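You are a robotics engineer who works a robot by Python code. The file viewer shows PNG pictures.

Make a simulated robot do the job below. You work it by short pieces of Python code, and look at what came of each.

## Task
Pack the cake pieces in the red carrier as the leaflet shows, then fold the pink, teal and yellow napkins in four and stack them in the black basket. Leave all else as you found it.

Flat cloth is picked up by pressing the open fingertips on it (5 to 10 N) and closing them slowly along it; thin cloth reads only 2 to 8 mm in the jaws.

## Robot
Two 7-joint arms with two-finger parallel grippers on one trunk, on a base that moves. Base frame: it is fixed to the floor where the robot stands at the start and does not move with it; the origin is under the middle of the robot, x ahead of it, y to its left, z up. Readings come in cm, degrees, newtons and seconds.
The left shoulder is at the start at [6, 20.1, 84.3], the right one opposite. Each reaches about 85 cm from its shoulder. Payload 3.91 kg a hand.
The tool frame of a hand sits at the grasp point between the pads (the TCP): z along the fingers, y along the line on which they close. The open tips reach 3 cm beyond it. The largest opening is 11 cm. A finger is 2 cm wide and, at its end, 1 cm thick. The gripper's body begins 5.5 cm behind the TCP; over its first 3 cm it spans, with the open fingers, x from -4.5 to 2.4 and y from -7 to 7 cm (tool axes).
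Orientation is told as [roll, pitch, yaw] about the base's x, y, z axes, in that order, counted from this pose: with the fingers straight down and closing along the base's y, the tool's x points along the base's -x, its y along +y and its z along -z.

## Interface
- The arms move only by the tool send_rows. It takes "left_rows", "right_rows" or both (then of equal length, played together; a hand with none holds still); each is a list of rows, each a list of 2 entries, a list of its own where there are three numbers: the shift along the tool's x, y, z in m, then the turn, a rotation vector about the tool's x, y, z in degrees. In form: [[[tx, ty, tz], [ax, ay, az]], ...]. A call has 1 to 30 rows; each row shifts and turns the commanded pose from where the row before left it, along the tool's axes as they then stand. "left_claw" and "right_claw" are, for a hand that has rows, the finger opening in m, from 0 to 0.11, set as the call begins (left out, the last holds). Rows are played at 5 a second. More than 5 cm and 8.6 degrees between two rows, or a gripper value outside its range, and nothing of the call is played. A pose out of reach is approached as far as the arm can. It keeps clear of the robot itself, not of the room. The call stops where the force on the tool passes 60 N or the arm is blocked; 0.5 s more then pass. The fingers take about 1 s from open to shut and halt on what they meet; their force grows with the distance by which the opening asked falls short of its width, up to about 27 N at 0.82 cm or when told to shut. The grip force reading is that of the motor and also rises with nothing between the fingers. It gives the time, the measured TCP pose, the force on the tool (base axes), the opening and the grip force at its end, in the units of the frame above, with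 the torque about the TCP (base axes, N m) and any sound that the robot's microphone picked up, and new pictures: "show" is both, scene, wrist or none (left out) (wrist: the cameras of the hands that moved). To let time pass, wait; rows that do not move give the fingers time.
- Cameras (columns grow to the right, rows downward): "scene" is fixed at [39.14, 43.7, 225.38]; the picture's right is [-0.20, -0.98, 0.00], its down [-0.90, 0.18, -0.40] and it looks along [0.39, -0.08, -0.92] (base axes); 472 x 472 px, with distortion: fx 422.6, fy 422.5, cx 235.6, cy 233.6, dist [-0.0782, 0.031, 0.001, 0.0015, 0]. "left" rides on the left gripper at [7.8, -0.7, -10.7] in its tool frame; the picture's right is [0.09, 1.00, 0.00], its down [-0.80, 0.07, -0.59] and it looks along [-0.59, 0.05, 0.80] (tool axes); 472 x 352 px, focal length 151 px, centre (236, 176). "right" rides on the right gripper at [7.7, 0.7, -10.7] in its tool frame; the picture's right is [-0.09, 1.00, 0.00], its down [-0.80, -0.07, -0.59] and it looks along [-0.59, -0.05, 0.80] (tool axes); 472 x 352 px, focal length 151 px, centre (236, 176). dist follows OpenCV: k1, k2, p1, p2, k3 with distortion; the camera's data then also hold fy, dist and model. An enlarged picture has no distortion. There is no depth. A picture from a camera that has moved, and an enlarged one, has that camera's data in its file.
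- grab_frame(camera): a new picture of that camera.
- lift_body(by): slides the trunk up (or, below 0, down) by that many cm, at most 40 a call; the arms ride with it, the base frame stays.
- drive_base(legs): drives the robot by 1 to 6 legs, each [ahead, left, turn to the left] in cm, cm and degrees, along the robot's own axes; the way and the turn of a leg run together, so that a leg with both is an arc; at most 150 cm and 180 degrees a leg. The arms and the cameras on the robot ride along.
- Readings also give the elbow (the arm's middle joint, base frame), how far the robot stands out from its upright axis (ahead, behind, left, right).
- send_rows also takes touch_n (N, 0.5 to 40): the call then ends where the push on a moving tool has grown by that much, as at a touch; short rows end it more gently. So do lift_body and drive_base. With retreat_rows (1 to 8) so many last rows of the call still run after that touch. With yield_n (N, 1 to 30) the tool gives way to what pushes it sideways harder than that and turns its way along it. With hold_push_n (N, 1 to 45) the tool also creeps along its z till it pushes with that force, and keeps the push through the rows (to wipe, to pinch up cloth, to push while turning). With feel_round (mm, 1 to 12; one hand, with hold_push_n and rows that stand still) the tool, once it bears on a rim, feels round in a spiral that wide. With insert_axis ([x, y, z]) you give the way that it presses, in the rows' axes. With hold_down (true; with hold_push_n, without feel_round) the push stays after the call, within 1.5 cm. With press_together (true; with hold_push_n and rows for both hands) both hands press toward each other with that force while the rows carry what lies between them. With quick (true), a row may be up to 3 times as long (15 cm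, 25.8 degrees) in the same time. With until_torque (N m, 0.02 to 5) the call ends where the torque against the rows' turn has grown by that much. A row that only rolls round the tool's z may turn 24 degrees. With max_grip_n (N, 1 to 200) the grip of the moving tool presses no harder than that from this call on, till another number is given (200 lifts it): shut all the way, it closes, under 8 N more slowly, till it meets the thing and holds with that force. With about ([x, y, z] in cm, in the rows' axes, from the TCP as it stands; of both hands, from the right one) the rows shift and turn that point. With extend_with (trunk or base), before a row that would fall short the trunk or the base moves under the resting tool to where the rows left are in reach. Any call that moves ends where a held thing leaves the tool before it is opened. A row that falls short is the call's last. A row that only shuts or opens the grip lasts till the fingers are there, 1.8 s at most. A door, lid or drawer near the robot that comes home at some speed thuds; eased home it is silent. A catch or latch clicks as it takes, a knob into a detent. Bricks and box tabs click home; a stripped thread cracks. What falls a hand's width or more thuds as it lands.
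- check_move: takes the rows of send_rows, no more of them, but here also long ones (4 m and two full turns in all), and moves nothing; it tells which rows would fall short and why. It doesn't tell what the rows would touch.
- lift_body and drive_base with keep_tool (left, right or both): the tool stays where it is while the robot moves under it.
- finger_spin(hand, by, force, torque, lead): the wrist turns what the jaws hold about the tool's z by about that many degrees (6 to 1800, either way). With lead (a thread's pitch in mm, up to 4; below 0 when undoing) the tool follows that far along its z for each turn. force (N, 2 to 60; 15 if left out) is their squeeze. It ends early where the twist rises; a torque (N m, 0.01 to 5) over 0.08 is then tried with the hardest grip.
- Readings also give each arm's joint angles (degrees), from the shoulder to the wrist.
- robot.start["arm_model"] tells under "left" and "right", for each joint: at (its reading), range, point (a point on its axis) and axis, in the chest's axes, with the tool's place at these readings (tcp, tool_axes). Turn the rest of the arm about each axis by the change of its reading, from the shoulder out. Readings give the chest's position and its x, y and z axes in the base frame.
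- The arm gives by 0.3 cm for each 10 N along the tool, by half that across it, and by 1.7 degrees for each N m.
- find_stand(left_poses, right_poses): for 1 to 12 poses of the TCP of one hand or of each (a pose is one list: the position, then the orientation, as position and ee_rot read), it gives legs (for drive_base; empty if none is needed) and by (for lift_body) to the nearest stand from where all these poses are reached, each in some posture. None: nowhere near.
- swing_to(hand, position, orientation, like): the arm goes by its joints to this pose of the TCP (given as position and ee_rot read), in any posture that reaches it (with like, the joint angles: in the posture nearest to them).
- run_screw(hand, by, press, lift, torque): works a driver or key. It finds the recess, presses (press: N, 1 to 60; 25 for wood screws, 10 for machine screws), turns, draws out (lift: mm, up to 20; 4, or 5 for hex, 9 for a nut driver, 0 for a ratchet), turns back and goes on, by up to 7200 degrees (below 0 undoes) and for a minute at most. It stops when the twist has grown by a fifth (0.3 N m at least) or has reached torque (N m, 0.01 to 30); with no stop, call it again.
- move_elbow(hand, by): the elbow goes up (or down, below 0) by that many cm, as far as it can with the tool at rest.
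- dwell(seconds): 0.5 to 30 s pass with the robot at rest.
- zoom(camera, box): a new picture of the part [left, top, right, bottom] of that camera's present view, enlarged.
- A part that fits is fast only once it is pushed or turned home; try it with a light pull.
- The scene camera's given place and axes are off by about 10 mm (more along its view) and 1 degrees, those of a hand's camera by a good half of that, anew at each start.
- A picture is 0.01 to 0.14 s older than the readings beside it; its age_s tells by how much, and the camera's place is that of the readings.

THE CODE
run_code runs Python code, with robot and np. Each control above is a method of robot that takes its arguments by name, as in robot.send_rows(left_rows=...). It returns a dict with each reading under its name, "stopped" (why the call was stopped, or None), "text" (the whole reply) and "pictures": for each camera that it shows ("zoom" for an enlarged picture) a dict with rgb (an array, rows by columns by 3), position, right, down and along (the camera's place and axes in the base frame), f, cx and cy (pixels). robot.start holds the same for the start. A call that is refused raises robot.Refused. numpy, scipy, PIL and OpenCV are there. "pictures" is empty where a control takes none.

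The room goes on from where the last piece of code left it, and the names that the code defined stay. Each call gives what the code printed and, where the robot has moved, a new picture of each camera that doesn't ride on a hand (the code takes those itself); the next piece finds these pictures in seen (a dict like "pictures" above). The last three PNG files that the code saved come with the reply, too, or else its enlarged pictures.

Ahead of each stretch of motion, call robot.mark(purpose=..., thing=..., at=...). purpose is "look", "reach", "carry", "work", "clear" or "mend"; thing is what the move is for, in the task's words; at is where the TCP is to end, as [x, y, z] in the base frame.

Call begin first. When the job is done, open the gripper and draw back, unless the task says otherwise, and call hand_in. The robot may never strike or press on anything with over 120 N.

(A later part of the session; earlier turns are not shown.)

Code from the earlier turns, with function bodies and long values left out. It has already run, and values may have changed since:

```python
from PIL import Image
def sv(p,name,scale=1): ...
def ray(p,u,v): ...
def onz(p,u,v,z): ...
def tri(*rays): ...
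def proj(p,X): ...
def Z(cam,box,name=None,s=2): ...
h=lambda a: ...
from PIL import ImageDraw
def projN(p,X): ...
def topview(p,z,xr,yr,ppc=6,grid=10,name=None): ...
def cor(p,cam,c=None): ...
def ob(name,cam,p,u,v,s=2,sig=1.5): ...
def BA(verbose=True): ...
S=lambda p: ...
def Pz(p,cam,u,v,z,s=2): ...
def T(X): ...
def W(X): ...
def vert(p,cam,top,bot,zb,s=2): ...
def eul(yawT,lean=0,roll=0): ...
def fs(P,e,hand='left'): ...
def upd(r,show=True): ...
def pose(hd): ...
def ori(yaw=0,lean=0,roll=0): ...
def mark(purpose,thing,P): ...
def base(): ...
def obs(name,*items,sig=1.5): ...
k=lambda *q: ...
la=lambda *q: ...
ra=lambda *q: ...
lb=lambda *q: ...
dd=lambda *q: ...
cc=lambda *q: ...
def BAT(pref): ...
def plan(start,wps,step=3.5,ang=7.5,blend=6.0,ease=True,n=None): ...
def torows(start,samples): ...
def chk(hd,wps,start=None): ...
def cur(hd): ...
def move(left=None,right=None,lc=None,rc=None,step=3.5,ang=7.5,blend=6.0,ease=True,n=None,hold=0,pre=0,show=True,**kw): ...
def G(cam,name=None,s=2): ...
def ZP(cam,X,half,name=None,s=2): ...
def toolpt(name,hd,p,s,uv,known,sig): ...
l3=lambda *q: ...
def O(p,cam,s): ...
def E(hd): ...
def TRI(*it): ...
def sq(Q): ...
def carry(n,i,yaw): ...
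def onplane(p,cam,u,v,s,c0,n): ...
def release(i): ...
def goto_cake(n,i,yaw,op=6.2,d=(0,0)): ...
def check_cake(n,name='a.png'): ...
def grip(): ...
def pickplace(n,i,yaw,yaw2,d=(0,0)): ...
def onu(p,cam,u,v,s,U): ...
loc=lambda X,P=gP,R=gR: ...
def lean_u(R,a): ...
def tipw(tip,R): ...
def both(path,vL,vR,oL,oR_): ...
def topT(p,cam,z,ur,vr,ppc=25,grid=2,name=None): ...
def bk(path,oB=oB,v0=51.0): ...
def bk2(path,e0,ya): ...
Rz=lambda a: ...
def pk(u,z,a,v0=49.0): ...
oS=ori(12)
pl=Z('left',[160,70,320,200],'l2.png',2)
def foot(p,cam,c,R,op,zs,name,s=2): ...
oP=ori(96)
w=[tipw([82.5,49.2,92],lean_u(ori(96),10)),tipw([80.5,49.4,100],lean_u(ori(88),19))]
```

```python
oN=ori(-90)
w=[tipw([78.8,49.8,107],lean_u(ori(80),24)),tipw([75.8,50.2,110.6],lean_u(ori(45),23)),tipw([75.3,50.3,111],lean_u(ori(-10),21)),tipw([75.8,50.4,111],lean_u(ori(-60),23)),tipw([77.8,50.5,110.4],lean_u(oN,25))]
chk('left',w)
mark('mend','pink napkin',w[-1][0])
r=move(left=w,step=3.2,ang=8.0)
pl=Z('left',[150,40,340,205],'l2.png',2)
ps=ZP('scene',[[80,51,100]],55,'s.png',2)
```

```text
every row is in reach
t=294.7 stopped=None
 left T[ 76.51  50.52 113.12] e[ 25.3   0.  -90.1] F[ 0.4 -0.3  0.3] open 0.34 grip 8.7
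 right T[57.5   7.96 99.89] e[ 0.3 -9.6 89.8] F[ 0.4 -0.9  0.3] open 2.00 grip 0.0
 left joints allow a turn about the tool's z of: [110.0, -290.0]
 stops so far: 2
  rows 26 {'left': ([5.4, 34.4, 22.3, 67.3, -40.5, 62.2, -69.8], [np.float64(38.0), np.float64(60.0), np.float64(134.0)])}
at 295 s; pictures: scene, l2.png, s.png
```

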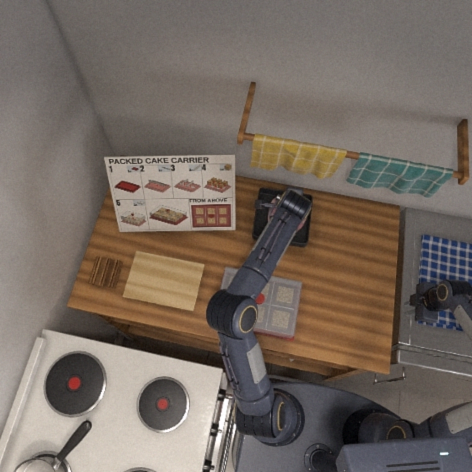

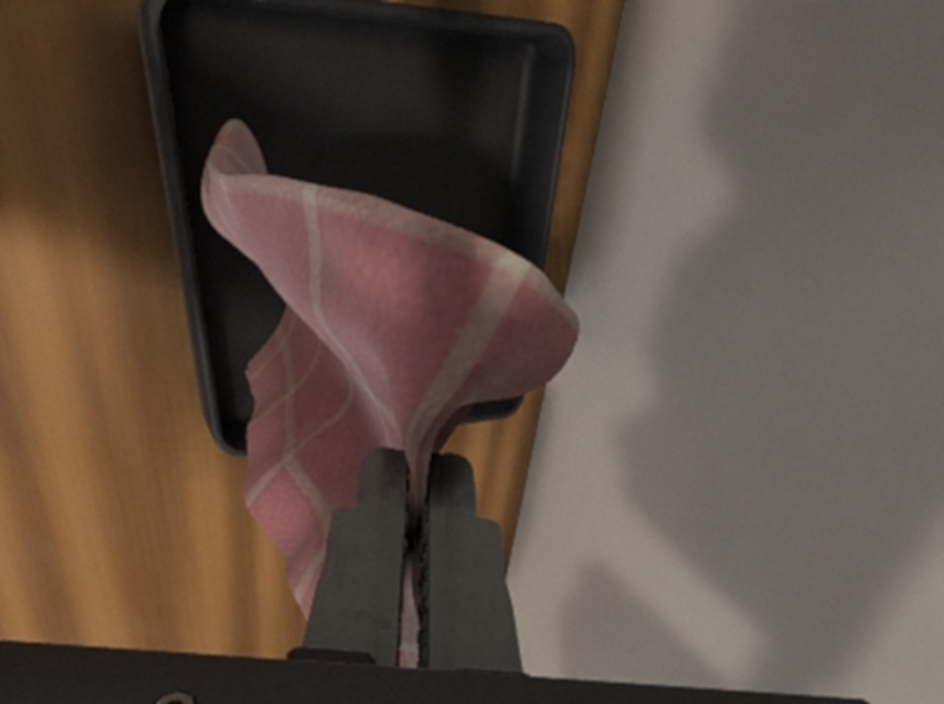

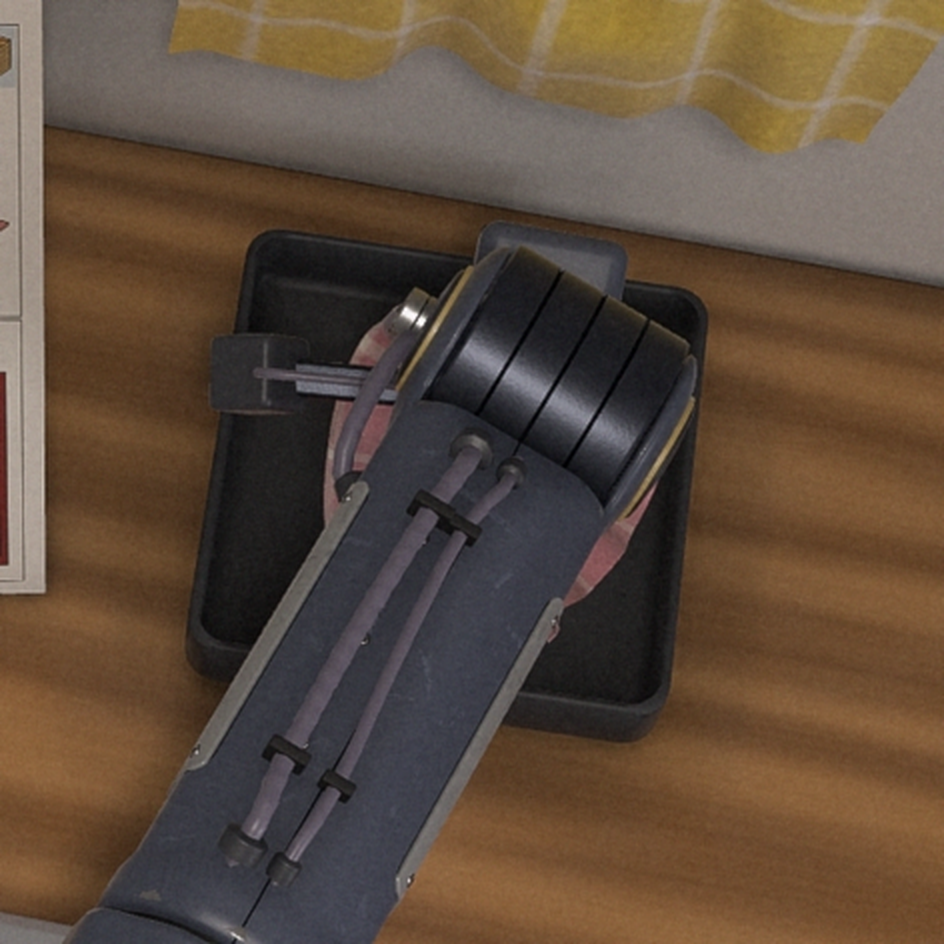

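```python
print(TRI(('left',pl,2,(246,372)),('scene',ps,2,(553,640))))
for z in (89,90,91,92):
    print(z,[np.round(T(Pz(pl,'left',*q,z)),1) for q in [(235,119),(268,172),(290,305),(246,372)]])
Z('left',[180,50,230,170],'l.png',2)
```

```text
(array([77.93, 46.23, 90.38]), array([0.11, 0.11]))
89 [array([78.5, 56.7, 89. ]), array([79.8, 54.8, 89. ]), array([80.6, 49.1, 89. ]), array([78.1, 45.8, 89. ])]
90 [array([78.3, 56.7, 90. ]), array([79.5, 54.9, 90. ]), array([80.3, 49.4, 90. ]), array([77.9, 46.2, 90. ])]
91 [array([78.1, 56.7, 91. ]), array([79.3, 55. , 91. ]), array([80. , 49.6, 91. ]), array([77.7, 46.5, 91. ])]
92 [array([77.9, 56.8, 92. ]), array([79. , 55.1, 92. ]), array([79.8, 49.9, 92. ]), array([77.5, 46.9, 92. ])]
at 295 s; pictures: l.png
```

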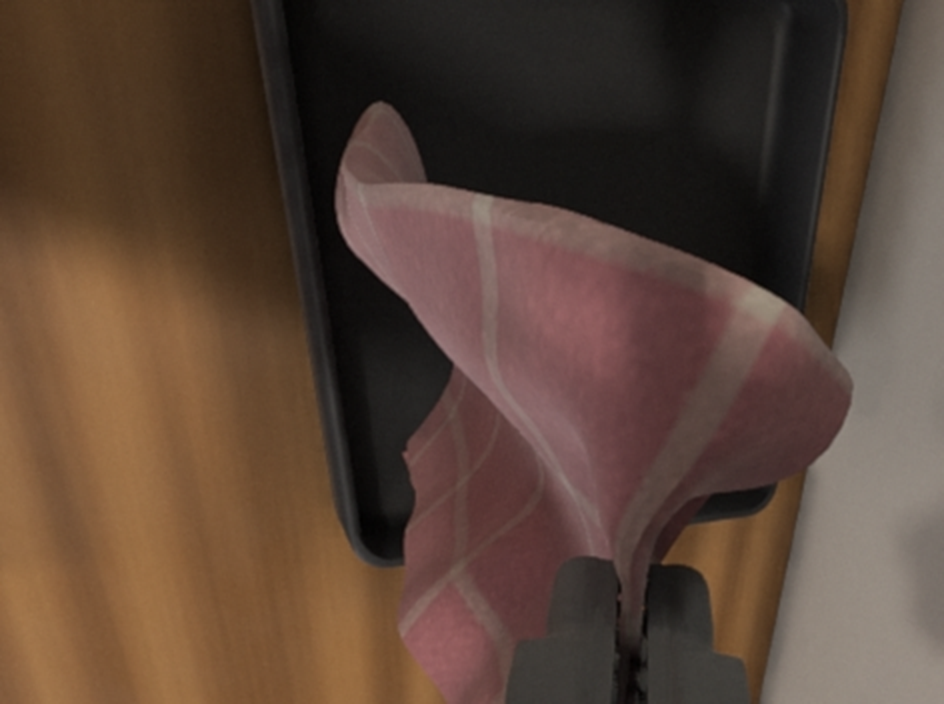

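```python
def bkN(path,v0=50.5): return [tipw([u,v0+(u-79)*0.04,z],lean_u(oN,a)) for u,z,a in path]
w=bkN([(78.0,106.3,25),(80.6,104.4,26),(90,95.6,35)])
chk('left',w)
mark('carry','pink napkin',w[-1][0])
r=move(left=w,step=2.0,blend=1.5)
pl=Z('left',[150,40,340,205],'l2.png',2)
ps=ZP('scene',[[84,51,90]],45,'s.png',2)
im=topT(pl,'left',85.7,(74,97),(40,62),ppc=36,grid=1,name='t.png')
```

```text
every row is in reach
t=298.3 stopped=None
 left T[88.27 50.94 98.05] e[ 35.2   0.1 -90. ] F[0.5 0.  0.5] open 0.34 grip 9.0
 right T[57.49  7.96 99.9 ] e[ 0.3 -9.6 89.8] F[ 0.4 -0.8  0.1] open 2.00 grip 0.0
 left joints allow a turn about the tool's z of: [110.0, -280.0]
 stops so far: 2
  rows 13 {'left': ([6.8, 57.8, 16.1, 54.4, -48.3, 39.4, -68.5], [np.float64(47.0), np.float64(58.0), np.float64(124.0)])}
at 298 s; pictures: scene, l2.png, s.png, t.png
```

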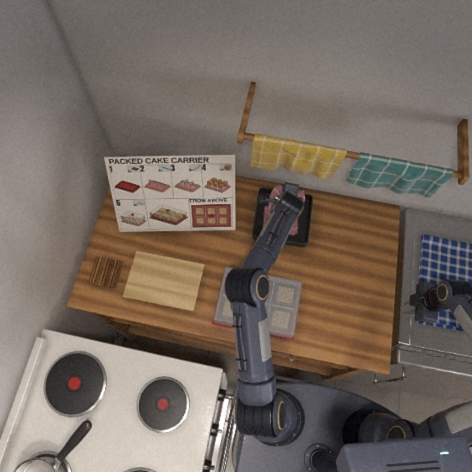

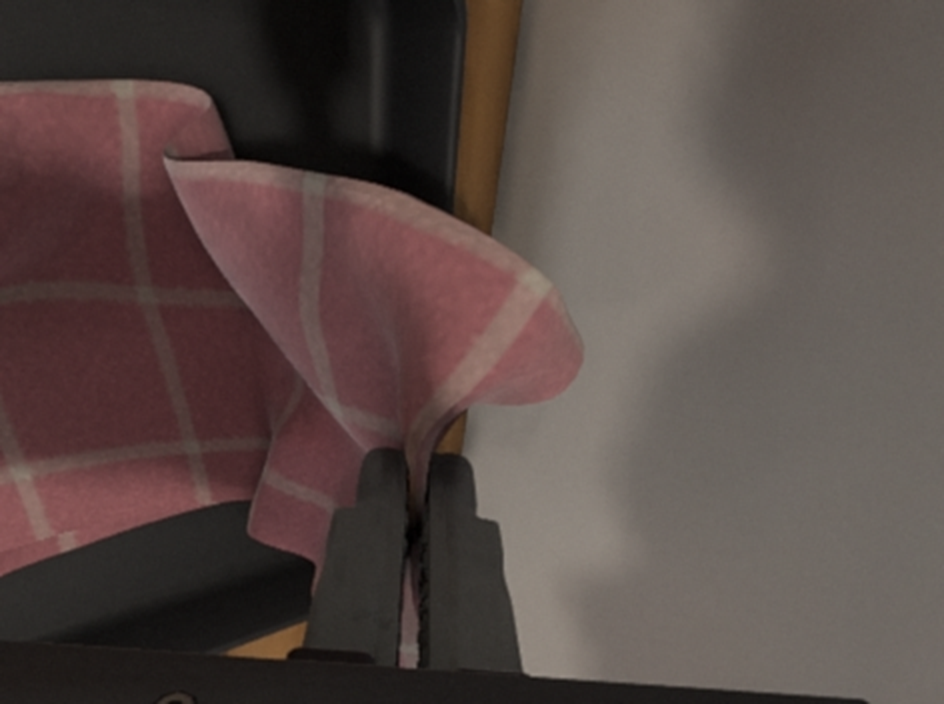

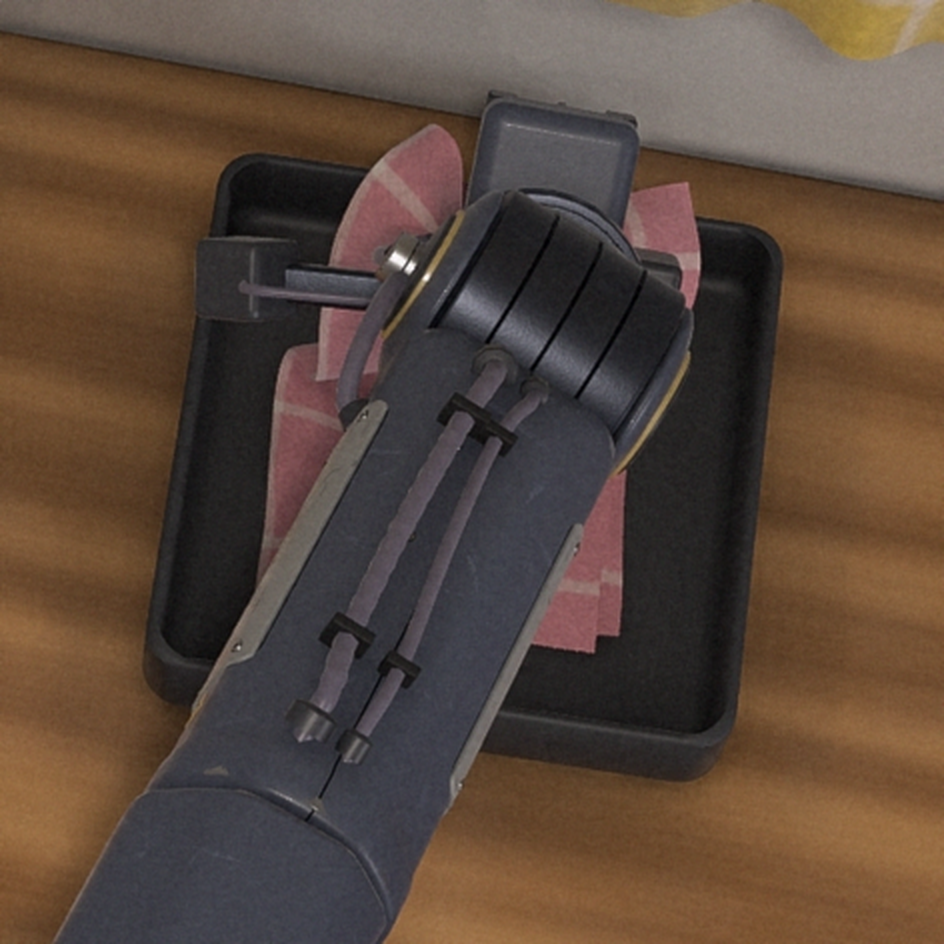

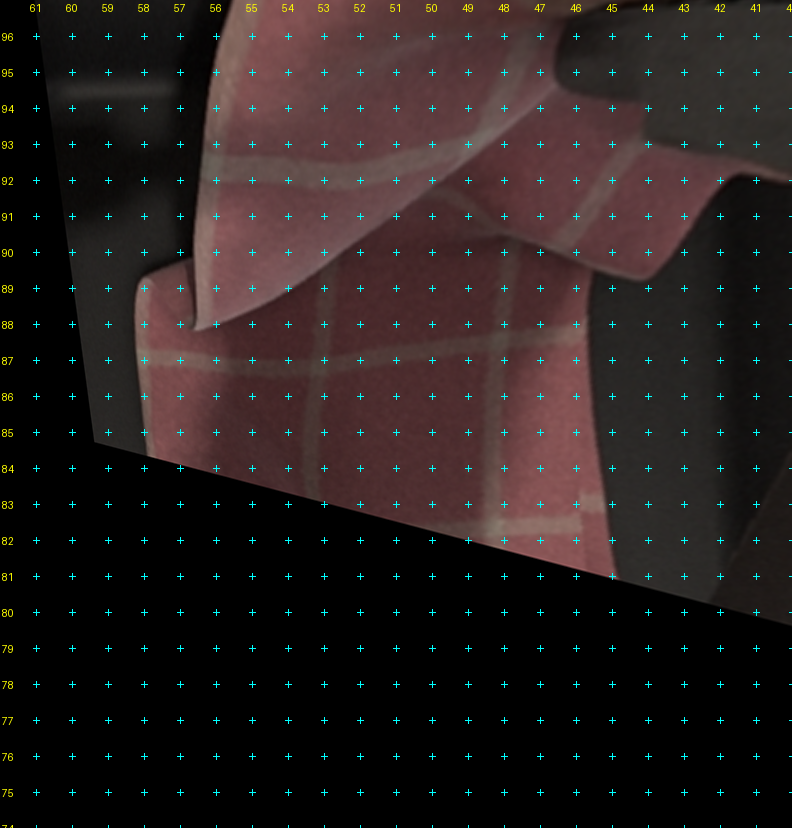

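```python
pf=G('left','l.png',2)
im=topT(pf,'left',85.7,(74,97),(40,62),ppc=36,grid=1,name='t.png')
print(T(Pz(ps,'scene',595,653,85.7)),T(Pz(ps,'scene',620,636,85.6)))
```

```text
[80.16 45.78 85.7 ] [81.01 45.02 85.6 ]
at 298 s; pictures: l.png, t.png
```

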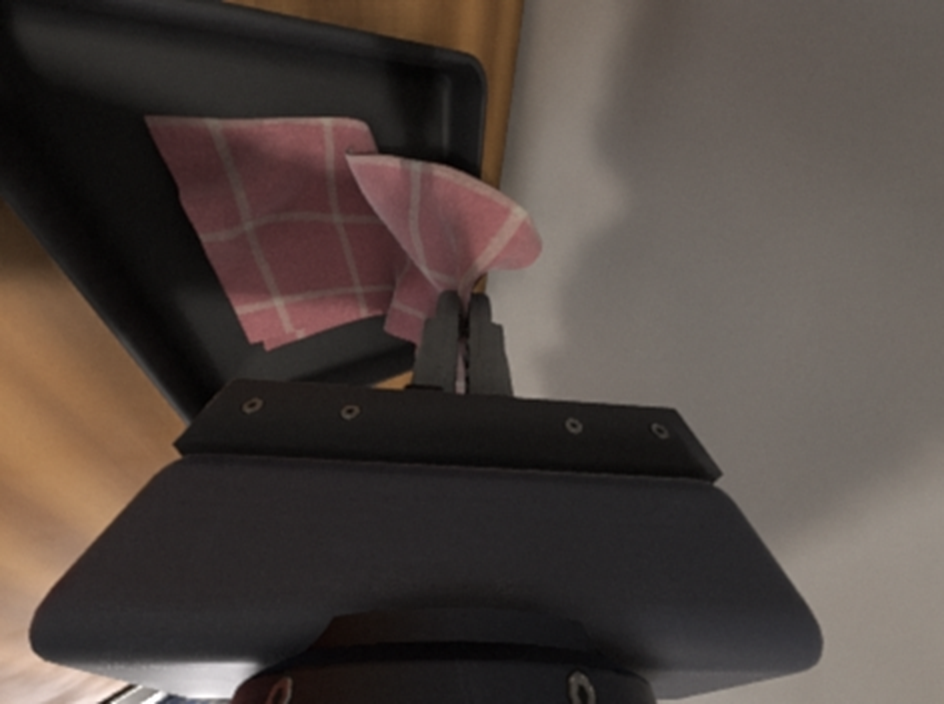

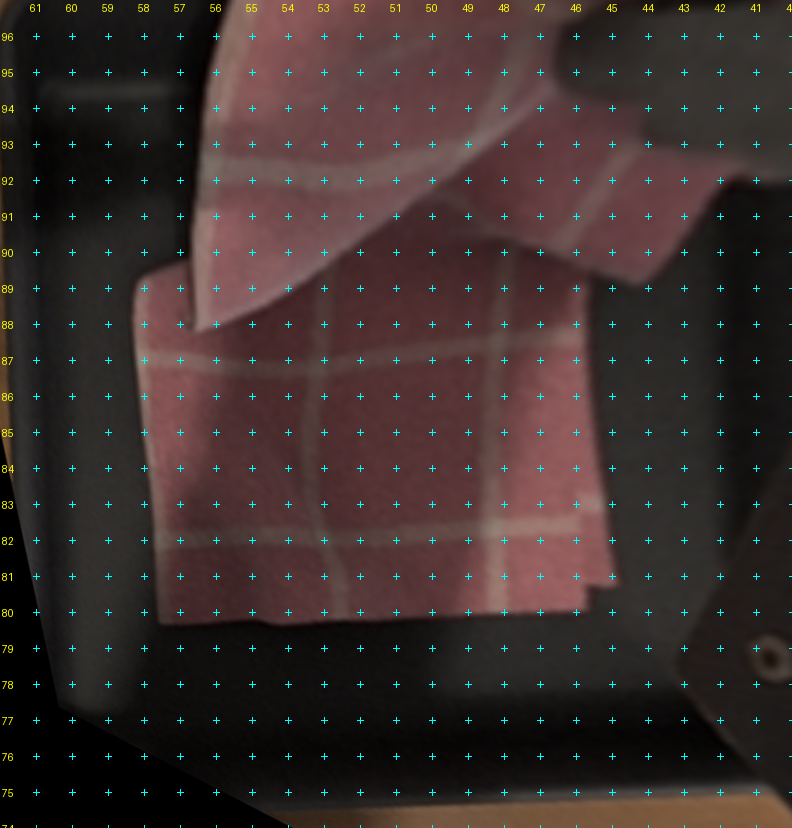

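```python
def bk3(path,e0,ya,o=oN):
    c,s=np.cos(np.radians(ya)),np.sin(np.radians(ya))
    return [tipw([e0[0]+x*c-y*s,e0[1]+x*s+y*c,z],Rz(ya)*lean_u(o,a)) for x,y,z,a in path]
w=bk3([(11,-0.4,93.5,35),(9.2,0,91.7,33),(6.5,0,89.3,33),(4.9,0,87.7,35)],(80.0,52.1),3)
chk('left',w)
mark('work','pink napkin',w[-1][0])
r=move(left=w,step=1.6,blend=1.5)
pl=G('left','l.png',2)
pl2=Z('left',[150,40,340,205],'l2.png',2)
ps=ZP('scene',[[84,51,90]],45,'s.png',2)
```

```text
every row is in reach
t=300.4 stopped=None
 left T[83.2  52.25 90.12] e[ 34.9   0.  -86.8] F[ 0.3 -0.3  0.3] open 0.34 grip 8.8
 right T[57.5   7.96 99.89] e[ 0.3 -9.6 89.8] F[ 0.3 -1.1  0.3] open 2.00 grip 0.0
 left joints allow a turn about the tool's z of: [130.0, -310.0]
 stops so far: 2
  rows 9 {'left': ([6.3, 55.8, 5.1, 72.3, -57.0, 23.4, -49.9], [np.float64(47.0), np.float64(58.0), np.float64(125.0)])}
at 301 s; pictures: scene, l.png, l2.png, s.png
```

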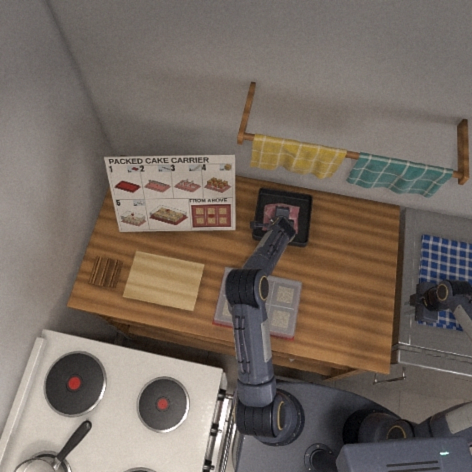

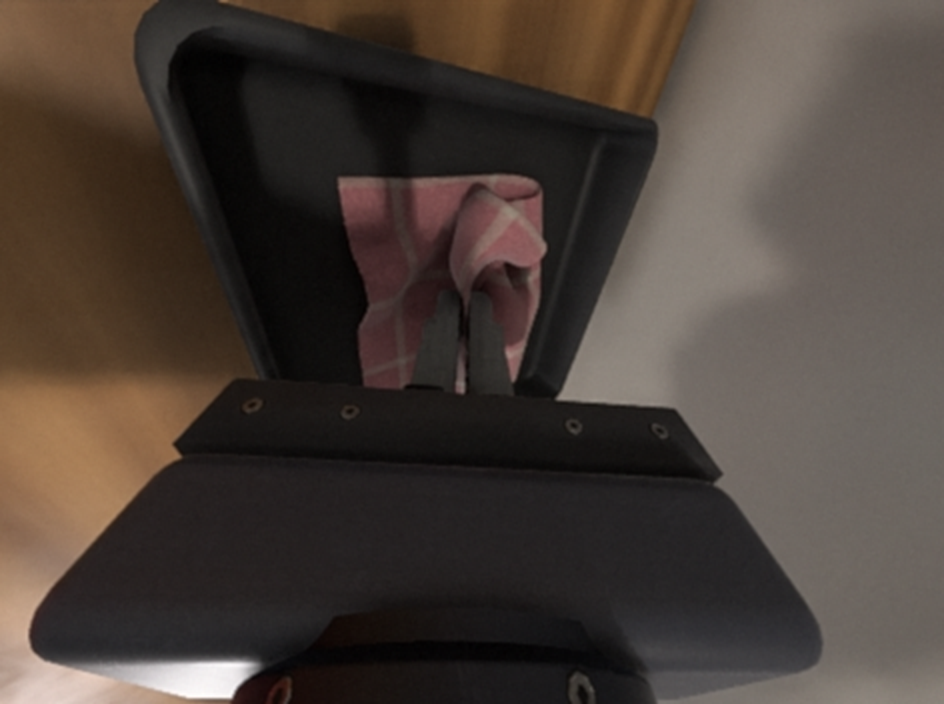

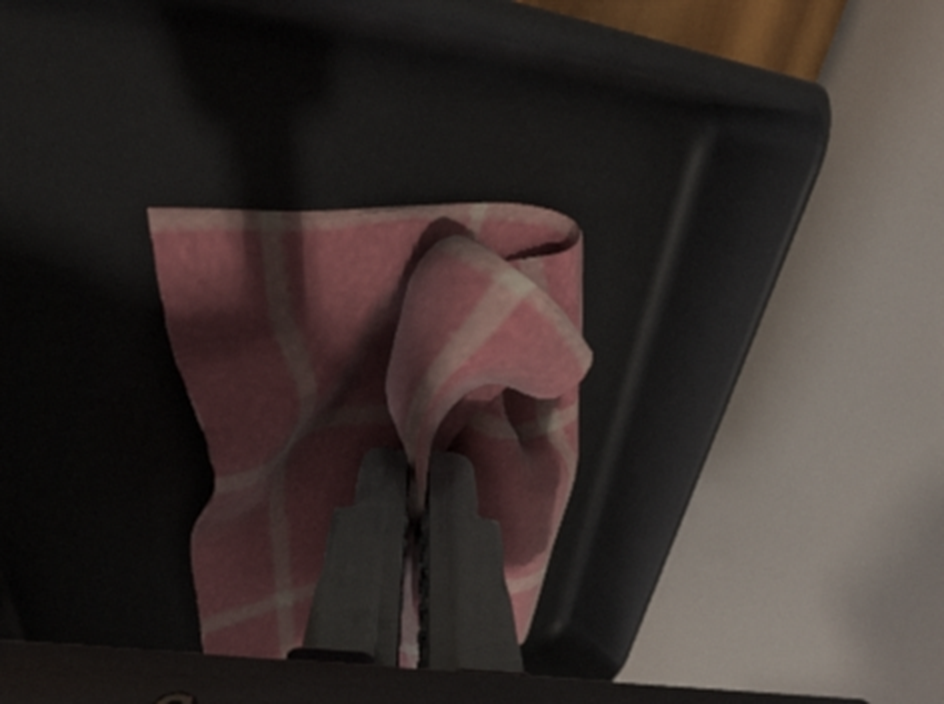

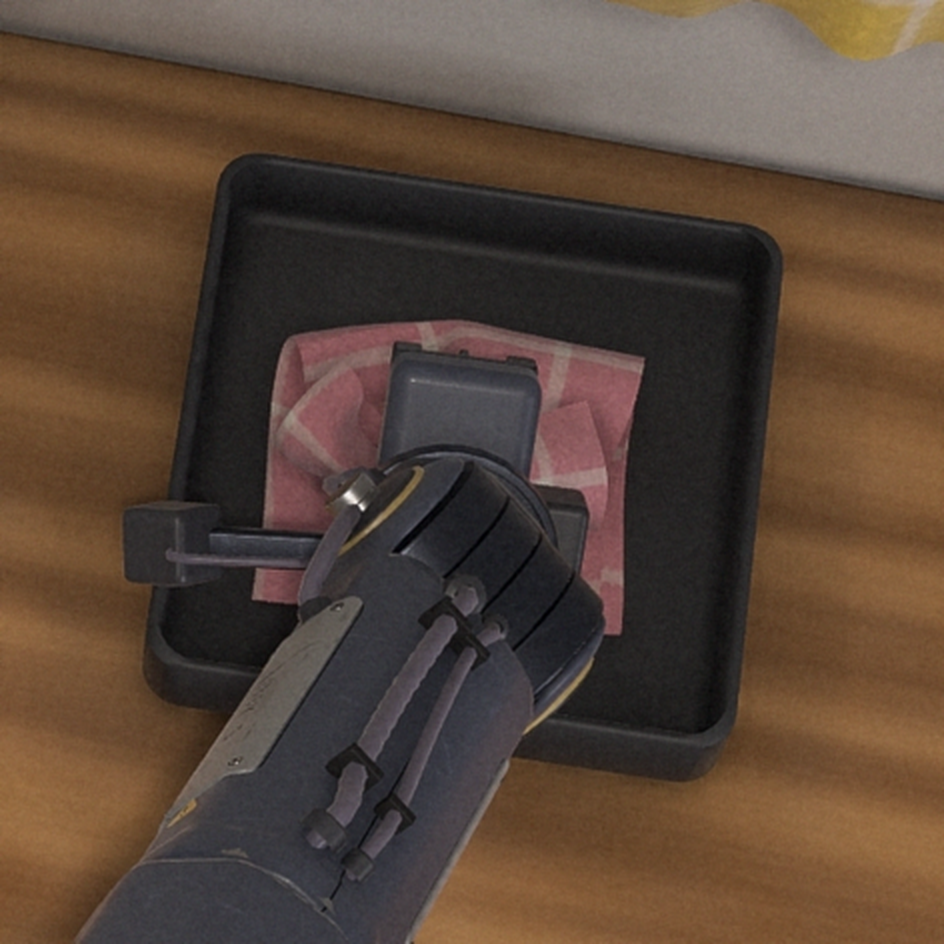

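```python
w=bk3([(2.0,0,88.9,37),(-0.6,0,91.5,38),(-4,0,97,38)],(80.0,52.1),3)
mark('clear','pink napkin',w[-1][0])
r=move(left=w,lc=2.0,pre=3,step=1.7,blend=2)
pl=Z('left',[130,40,320,205],'l2.png',2)
ps=ZP('scene',[[84,51,90]],45,'s.png',2)
im=topT(pl,'left',86.0,(74,97),(40,62),ppc=36,grid=1,name='t.png')
```

```text
t=304.0 stopped=None
 left T[74.15 51.76 99.36] e[ 38.    0.2 -87. ] F[ 0.4 -0.4  0.6] open 2.03 grip 0.0
 right T[57.5   7.95 99.89] e[ 0.3 -9.6 89.8] F[ 0.2 -1.   0. ] open 2.00 grip 0.2
 left joints allow a turn about the tool's z of: [140.0, -320.0]
 stops so far: 2
  rows 13 {'left': ([-2.9, 34.0, -3.4, 96.8, -61.0, 18.8, -39.3], [np.float64(38.0), np.float64(58.0), np.float64(135.0)])}
at 304 s; pictures: scene, l2.png, s.png, t.png
```

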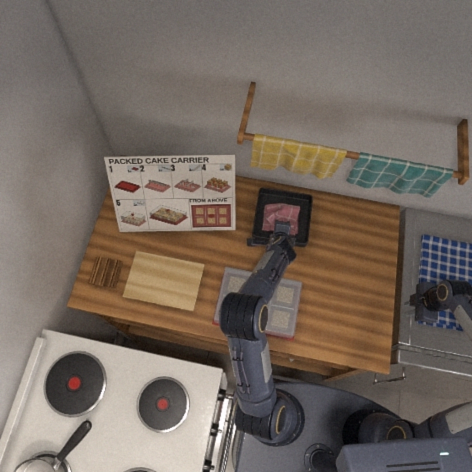

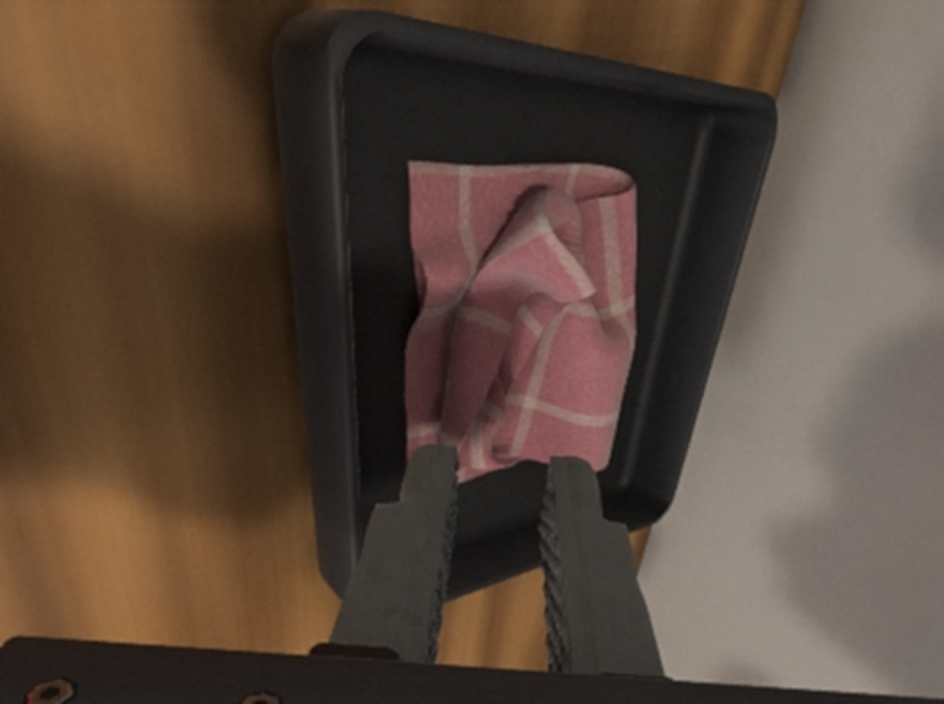

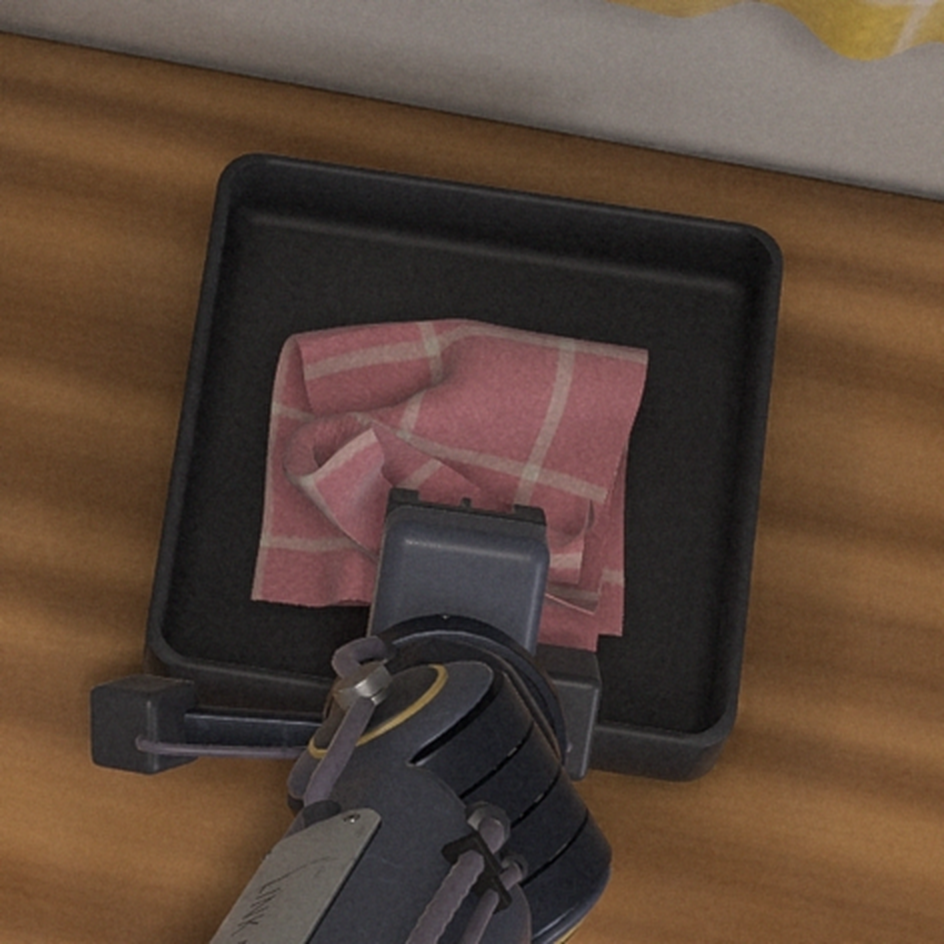

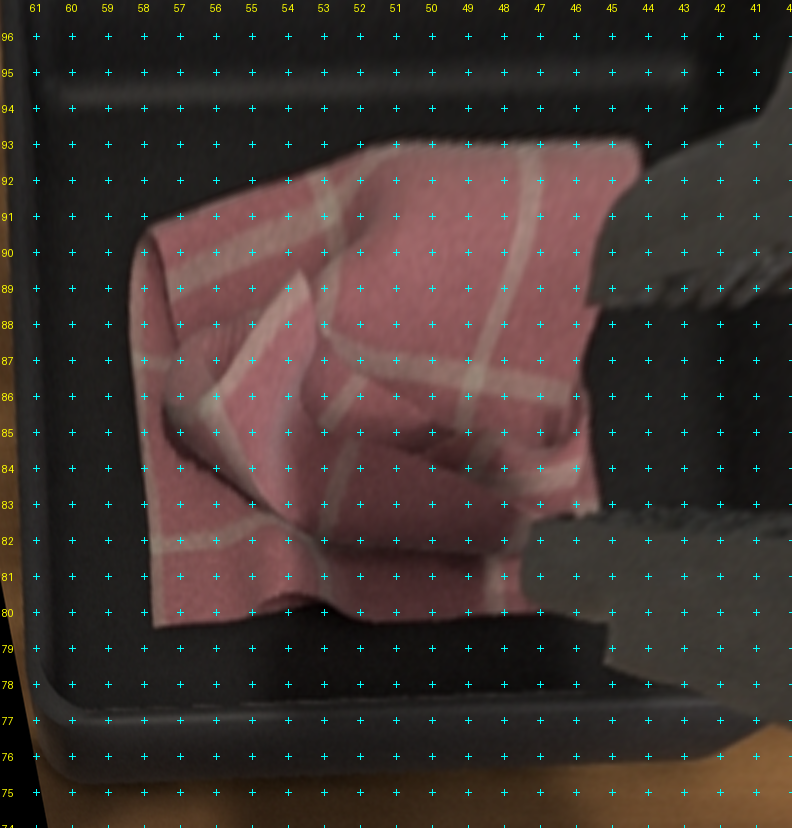

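```python
pl=Z('left',[200,72,275,155],'l2.png',2)
ps=ZP('scene',[[85.5,51.5,87]],22,'s.png',2)
```

```text
at 304 s; pictures: l2.png, s.png
```

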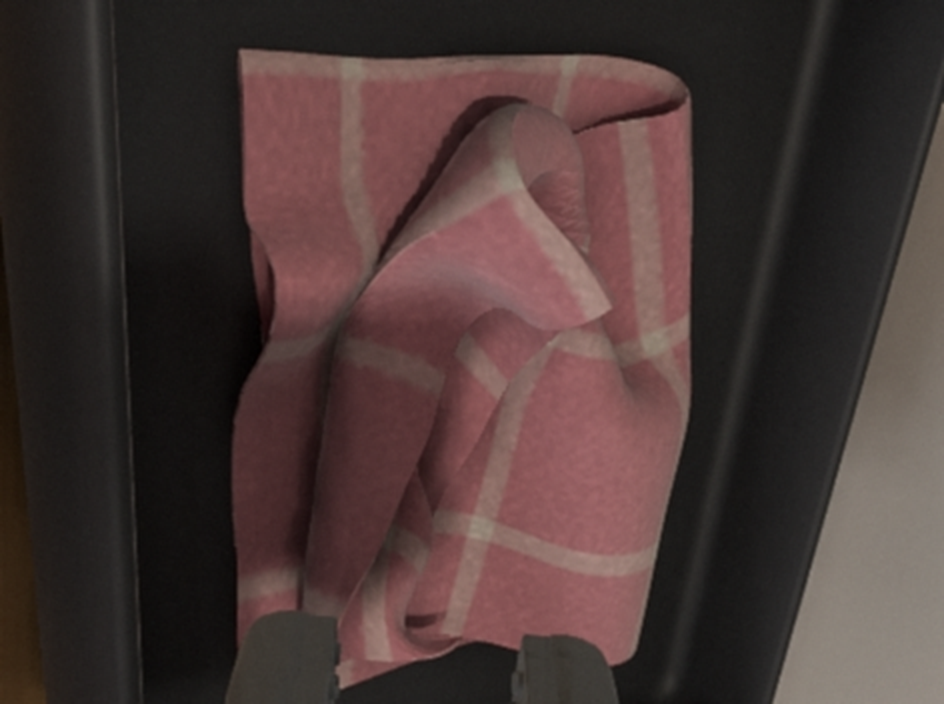

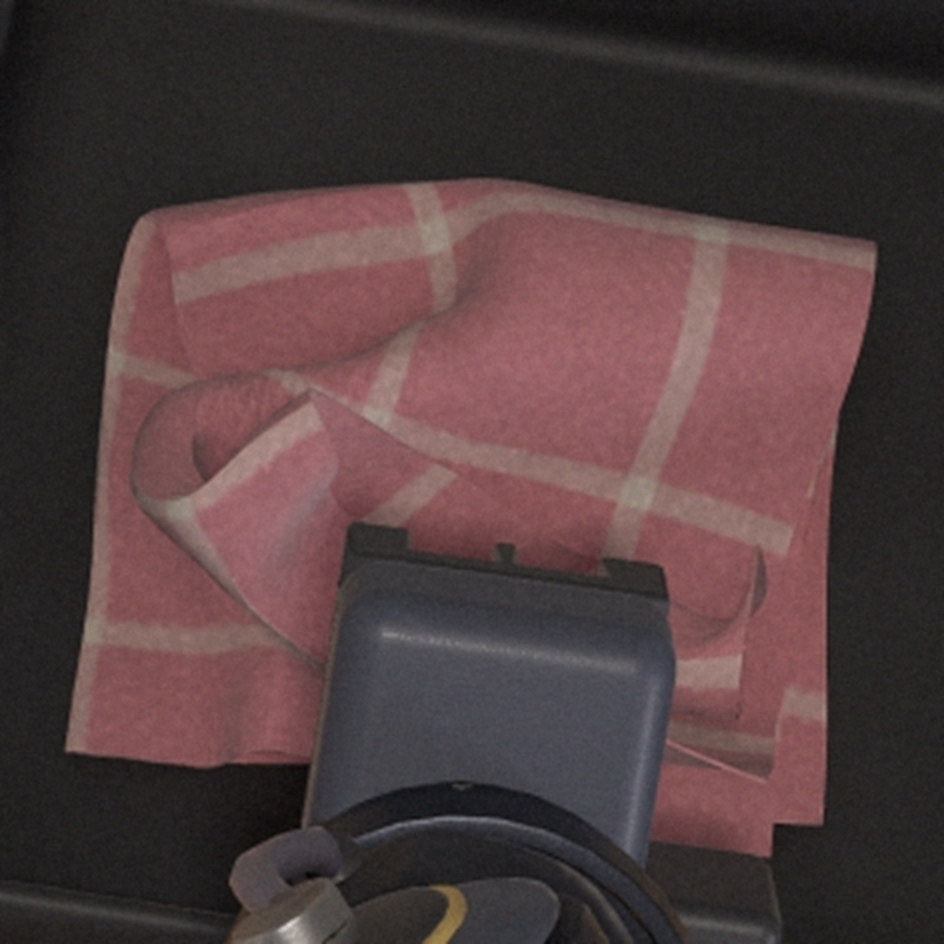

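```python
L_=O(pl,'left',2);S_=O(ps,'scene',2)
for nm,a,b in [('cornerL',(610,308),(311,390)),('side stripe1',(520,187),(187,503)),('stripe2 mid',(568,340),(378,417)),('stripe2 x right',(480,526),(637,495)),('stripe2 right end',(453,633),(788,541)),('inner mid stripe end',(503,390),(450,472)),('centre stripe L',(632,123),(176,288)),('centre x',(655,345),(433,240)),('inner R stripe end',(376,659),(740,670)),('foldR',(625,660),(876,247)),('foldL',(686,92),(150,215))]:
    print(nm,TRI(L_(*a),S_(*b)))
for z in (87,88,89,90): print(z,np.round(T(Pz(pl,'left',440,388,z)),1),np.round(T(Pz(pl,'left',380,560,z)),1),np.round(T(Pz(pl,'left',338,352,z)),1),np.round(T(Pz(ps,'scene',768,778,z)),1))
```

```text
cornerL (array([85.02, 54.76, 90.31]), array([0.08, 0.08]))
side stripe1 (array([82.85, 56.49, 89.77]), array([0.01, 0.01]))
stripe2 mid (array([85.58, 53.68, 88.74]), array([0.06, 0.06]))
stripe2 x right (array([86.13, 49.04, 86.41]), array([0.02, 0.02]))
stripe2 right end (array([85.83, 46.39, 86.35]), array([0.03, 0.03]))
inner mid stripe end (array([85.62, 52.27, 87.04]), array([0.04, 0.04]))
centre stripe L (array([88.12, 57.37, 86.95]), array([0.01, 0.01]))
centre x (array([89.67, 53.21, 87.41]), array([0.01, 0.01]))
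inner R stripe end (array([82.66, 46.89, 87.6 ]), array([0.04, 0.04]))
foldR (array([90.64, 45.68, 87.95]), array([0.19, 0.19]))
foldL (array([89.31, 58.03, 87.13]), array([0.03, 0.03]))
87 [84.  52.4 87. ] [82.9 48.9 87. ] [81.4 53.2 87. ] [81.1 46.1 87. ]
88 [83.1 52.7 88. ] [82.1 49.4 88. ] [80.7 53.4 88. ] [80.7 46.2 88. ]
89 [82.3 53.  89. ] [81.3 49.8 89. ] [80.  53.7 89. ] [80.2 46.3 89. ]
90 [81.5 53.3 90. ] [80.6 50.3 90. ] [79.2 54.  90. ] [79.8 46.3 90. ]
at 304 s; pictures: none, as the robot has not moved
```

```python
w=[tipw([81.8,49.6,93.0],lean_u(oN,7))]
chk('left',w)
mark('mend','pink napkin',w[-1][0])
r=move(left=w,lc=4.0,step=3.0)
pl=Z('left',[180,90,290,200],'l2.png',2)
foot(pl,'left',(82.0,49.6),oN,4.0,[86.5,88.5],'f.png')
```

```text
every row is in reach
t=305.8 stopped=None
 left T[81.43 49.55 95.99] e[  6.7   0.2 -90.1] F[ 0.1 -0.1  0.5] open 4.03 grip 0.0
 right T[57.5   7.95 99.89] e[ 0.3 -9.6 89.9] F[ 0.2 -0.9  0.1] open 2.00 grip 0.0
 left joints allow a turn about the tool's z of: [100.0, -270.0]
 stops so far: 2
  rows 7 {'left': ([3.5, 62.5, 15.6, 42.8, -36.1, 72.7, -77.8], [np.float64(49.0), np.float64(56.0), np.float64(122.0)])}
at 306 s; pictures: scene, l2.png, f.png
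```

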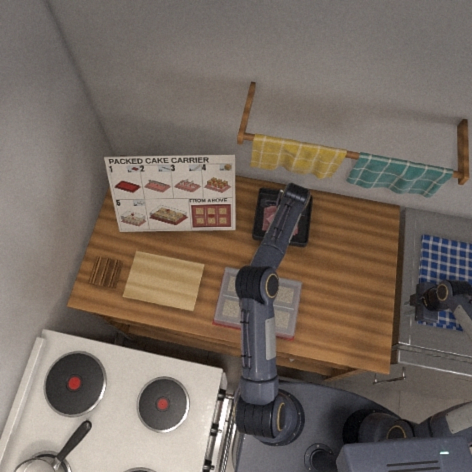

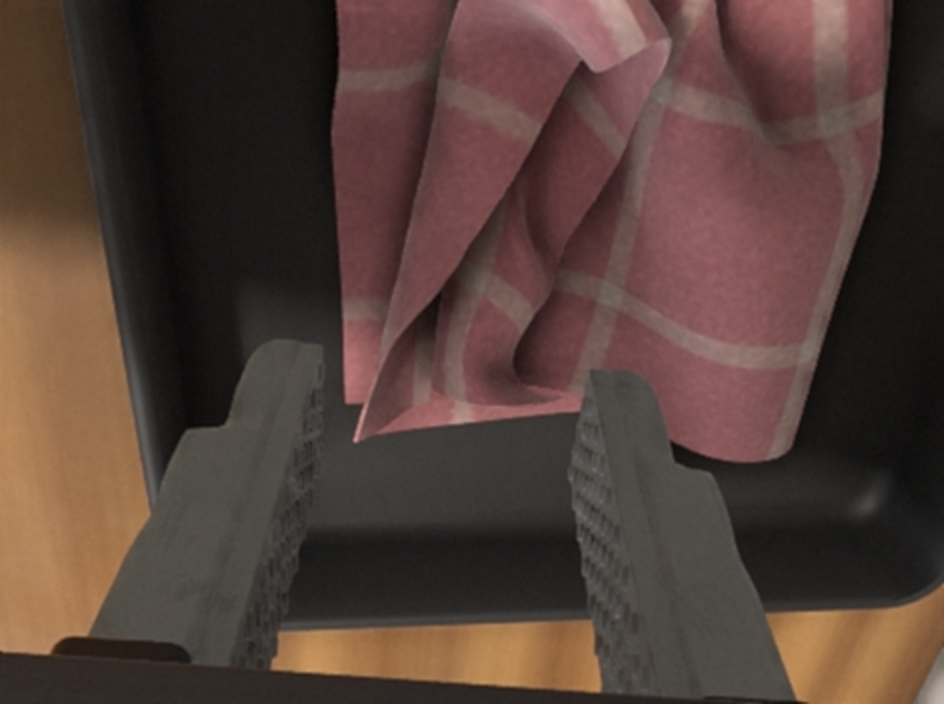

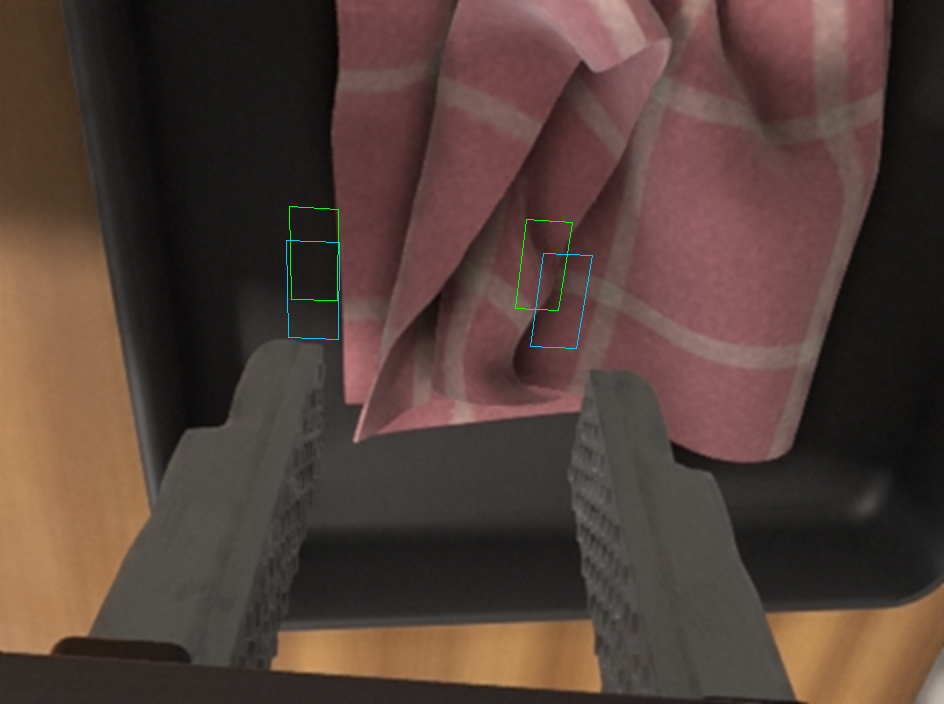

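```python
L2=O(pl,'left',2)
print(TRI(L2(835,118),L_(655,345),S_(433,240)))
print(TRI(L2(803,355),L_(648,558),S_(710,228)))
print(TRI(L2(778,458),L_(622,662),S_(876,258)))
print('peak',TRI(L2(852,185),L_(683,405),S_(505,200)))
pz=Z('left',[250,80,300,175],'l.png',2)
im=topT(pl,'left',87.6,(84,94),(44,56),ppc=70,grid=1,name='t.png')
```

```text
(array([89.79, 53.21, 87.31]), array([0.07, 0.04, 0.06]))
(array([90.32, 48.52, 88.18]), array([0.04, 0.14, 0.18]))
(array([90.53, 45.66, 87.96]), array([0.09, 0.2 , 0.14]))
peak (array([90.27, 52.12, 88.1 ]), array([0.05, 0.07, 0.06]))
at 306 s; pictures: l.png, t.png
```

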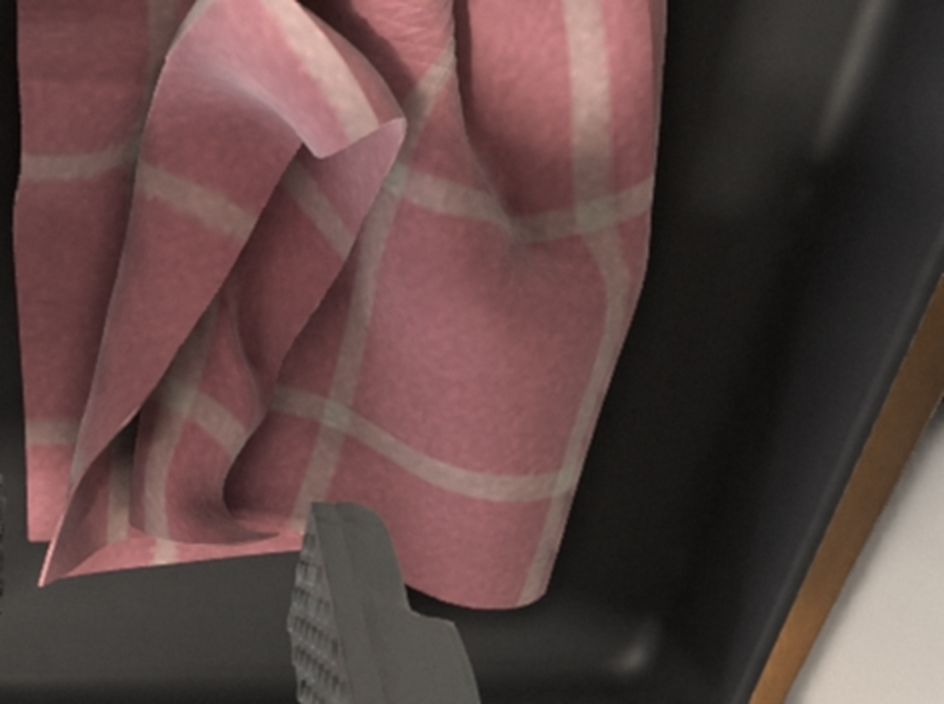

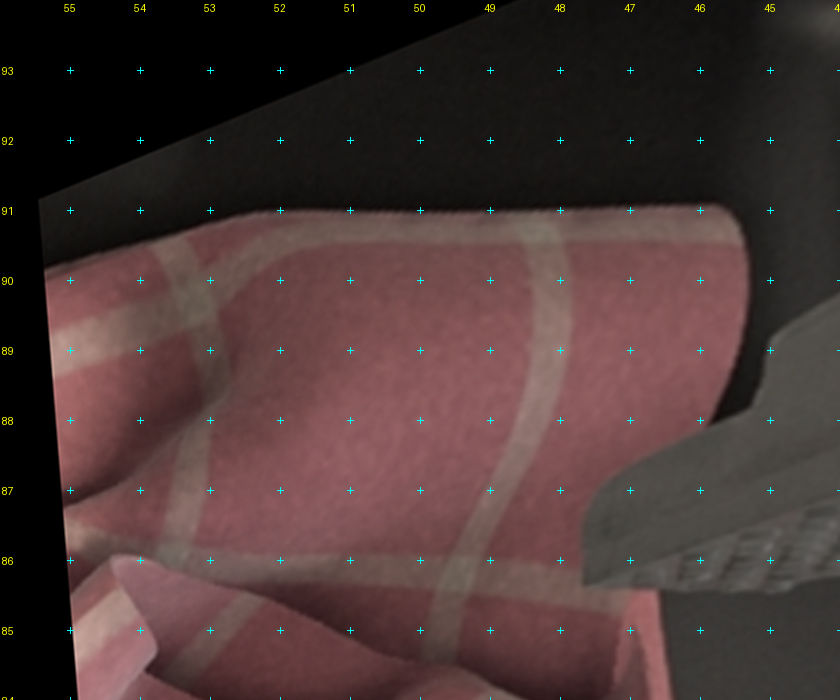

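```python
oF=lean_u(oN,19.5)
w=[tipw([89.6,50.7,92.0],oF),tipw([90.2,50.8,89.5],oF),tipw([90.2,50.8,86.75],oF)]
chk('left',w)
mark('mend','pink napkin',w[-1][0])
r=move(left=w,lc=3.2,step=2.4,blend=2)
pl=Z('left',[190,100,290,200],'l2.png',2)
```

```text
every row is in reach
t=307.8 stopped=None
 left T[89.25 50.84 89.61] e[ 19.6   0.  -90.1] F[ 0.5 -0.1  0.5] open 3.13 grip 0.0
 right T[57.5   7.95 99.9 ] e[ 0.3 -9.6 89.8] F[ 0.2 -1.   0.1] open 2.00 grip 0.2
 left joints allow a turn about the tool's z of: [90.0, -260.0]
 stops so far: 2
  rows 8 {'left': ([4.8, 76.5, 14.9, 26.0, -37.5, 60.1, -83.3], [np.float64(52.0), np.float64(54.0), np.float64(115.0)])}
at 308 s; pictures: scene, l2.png
```

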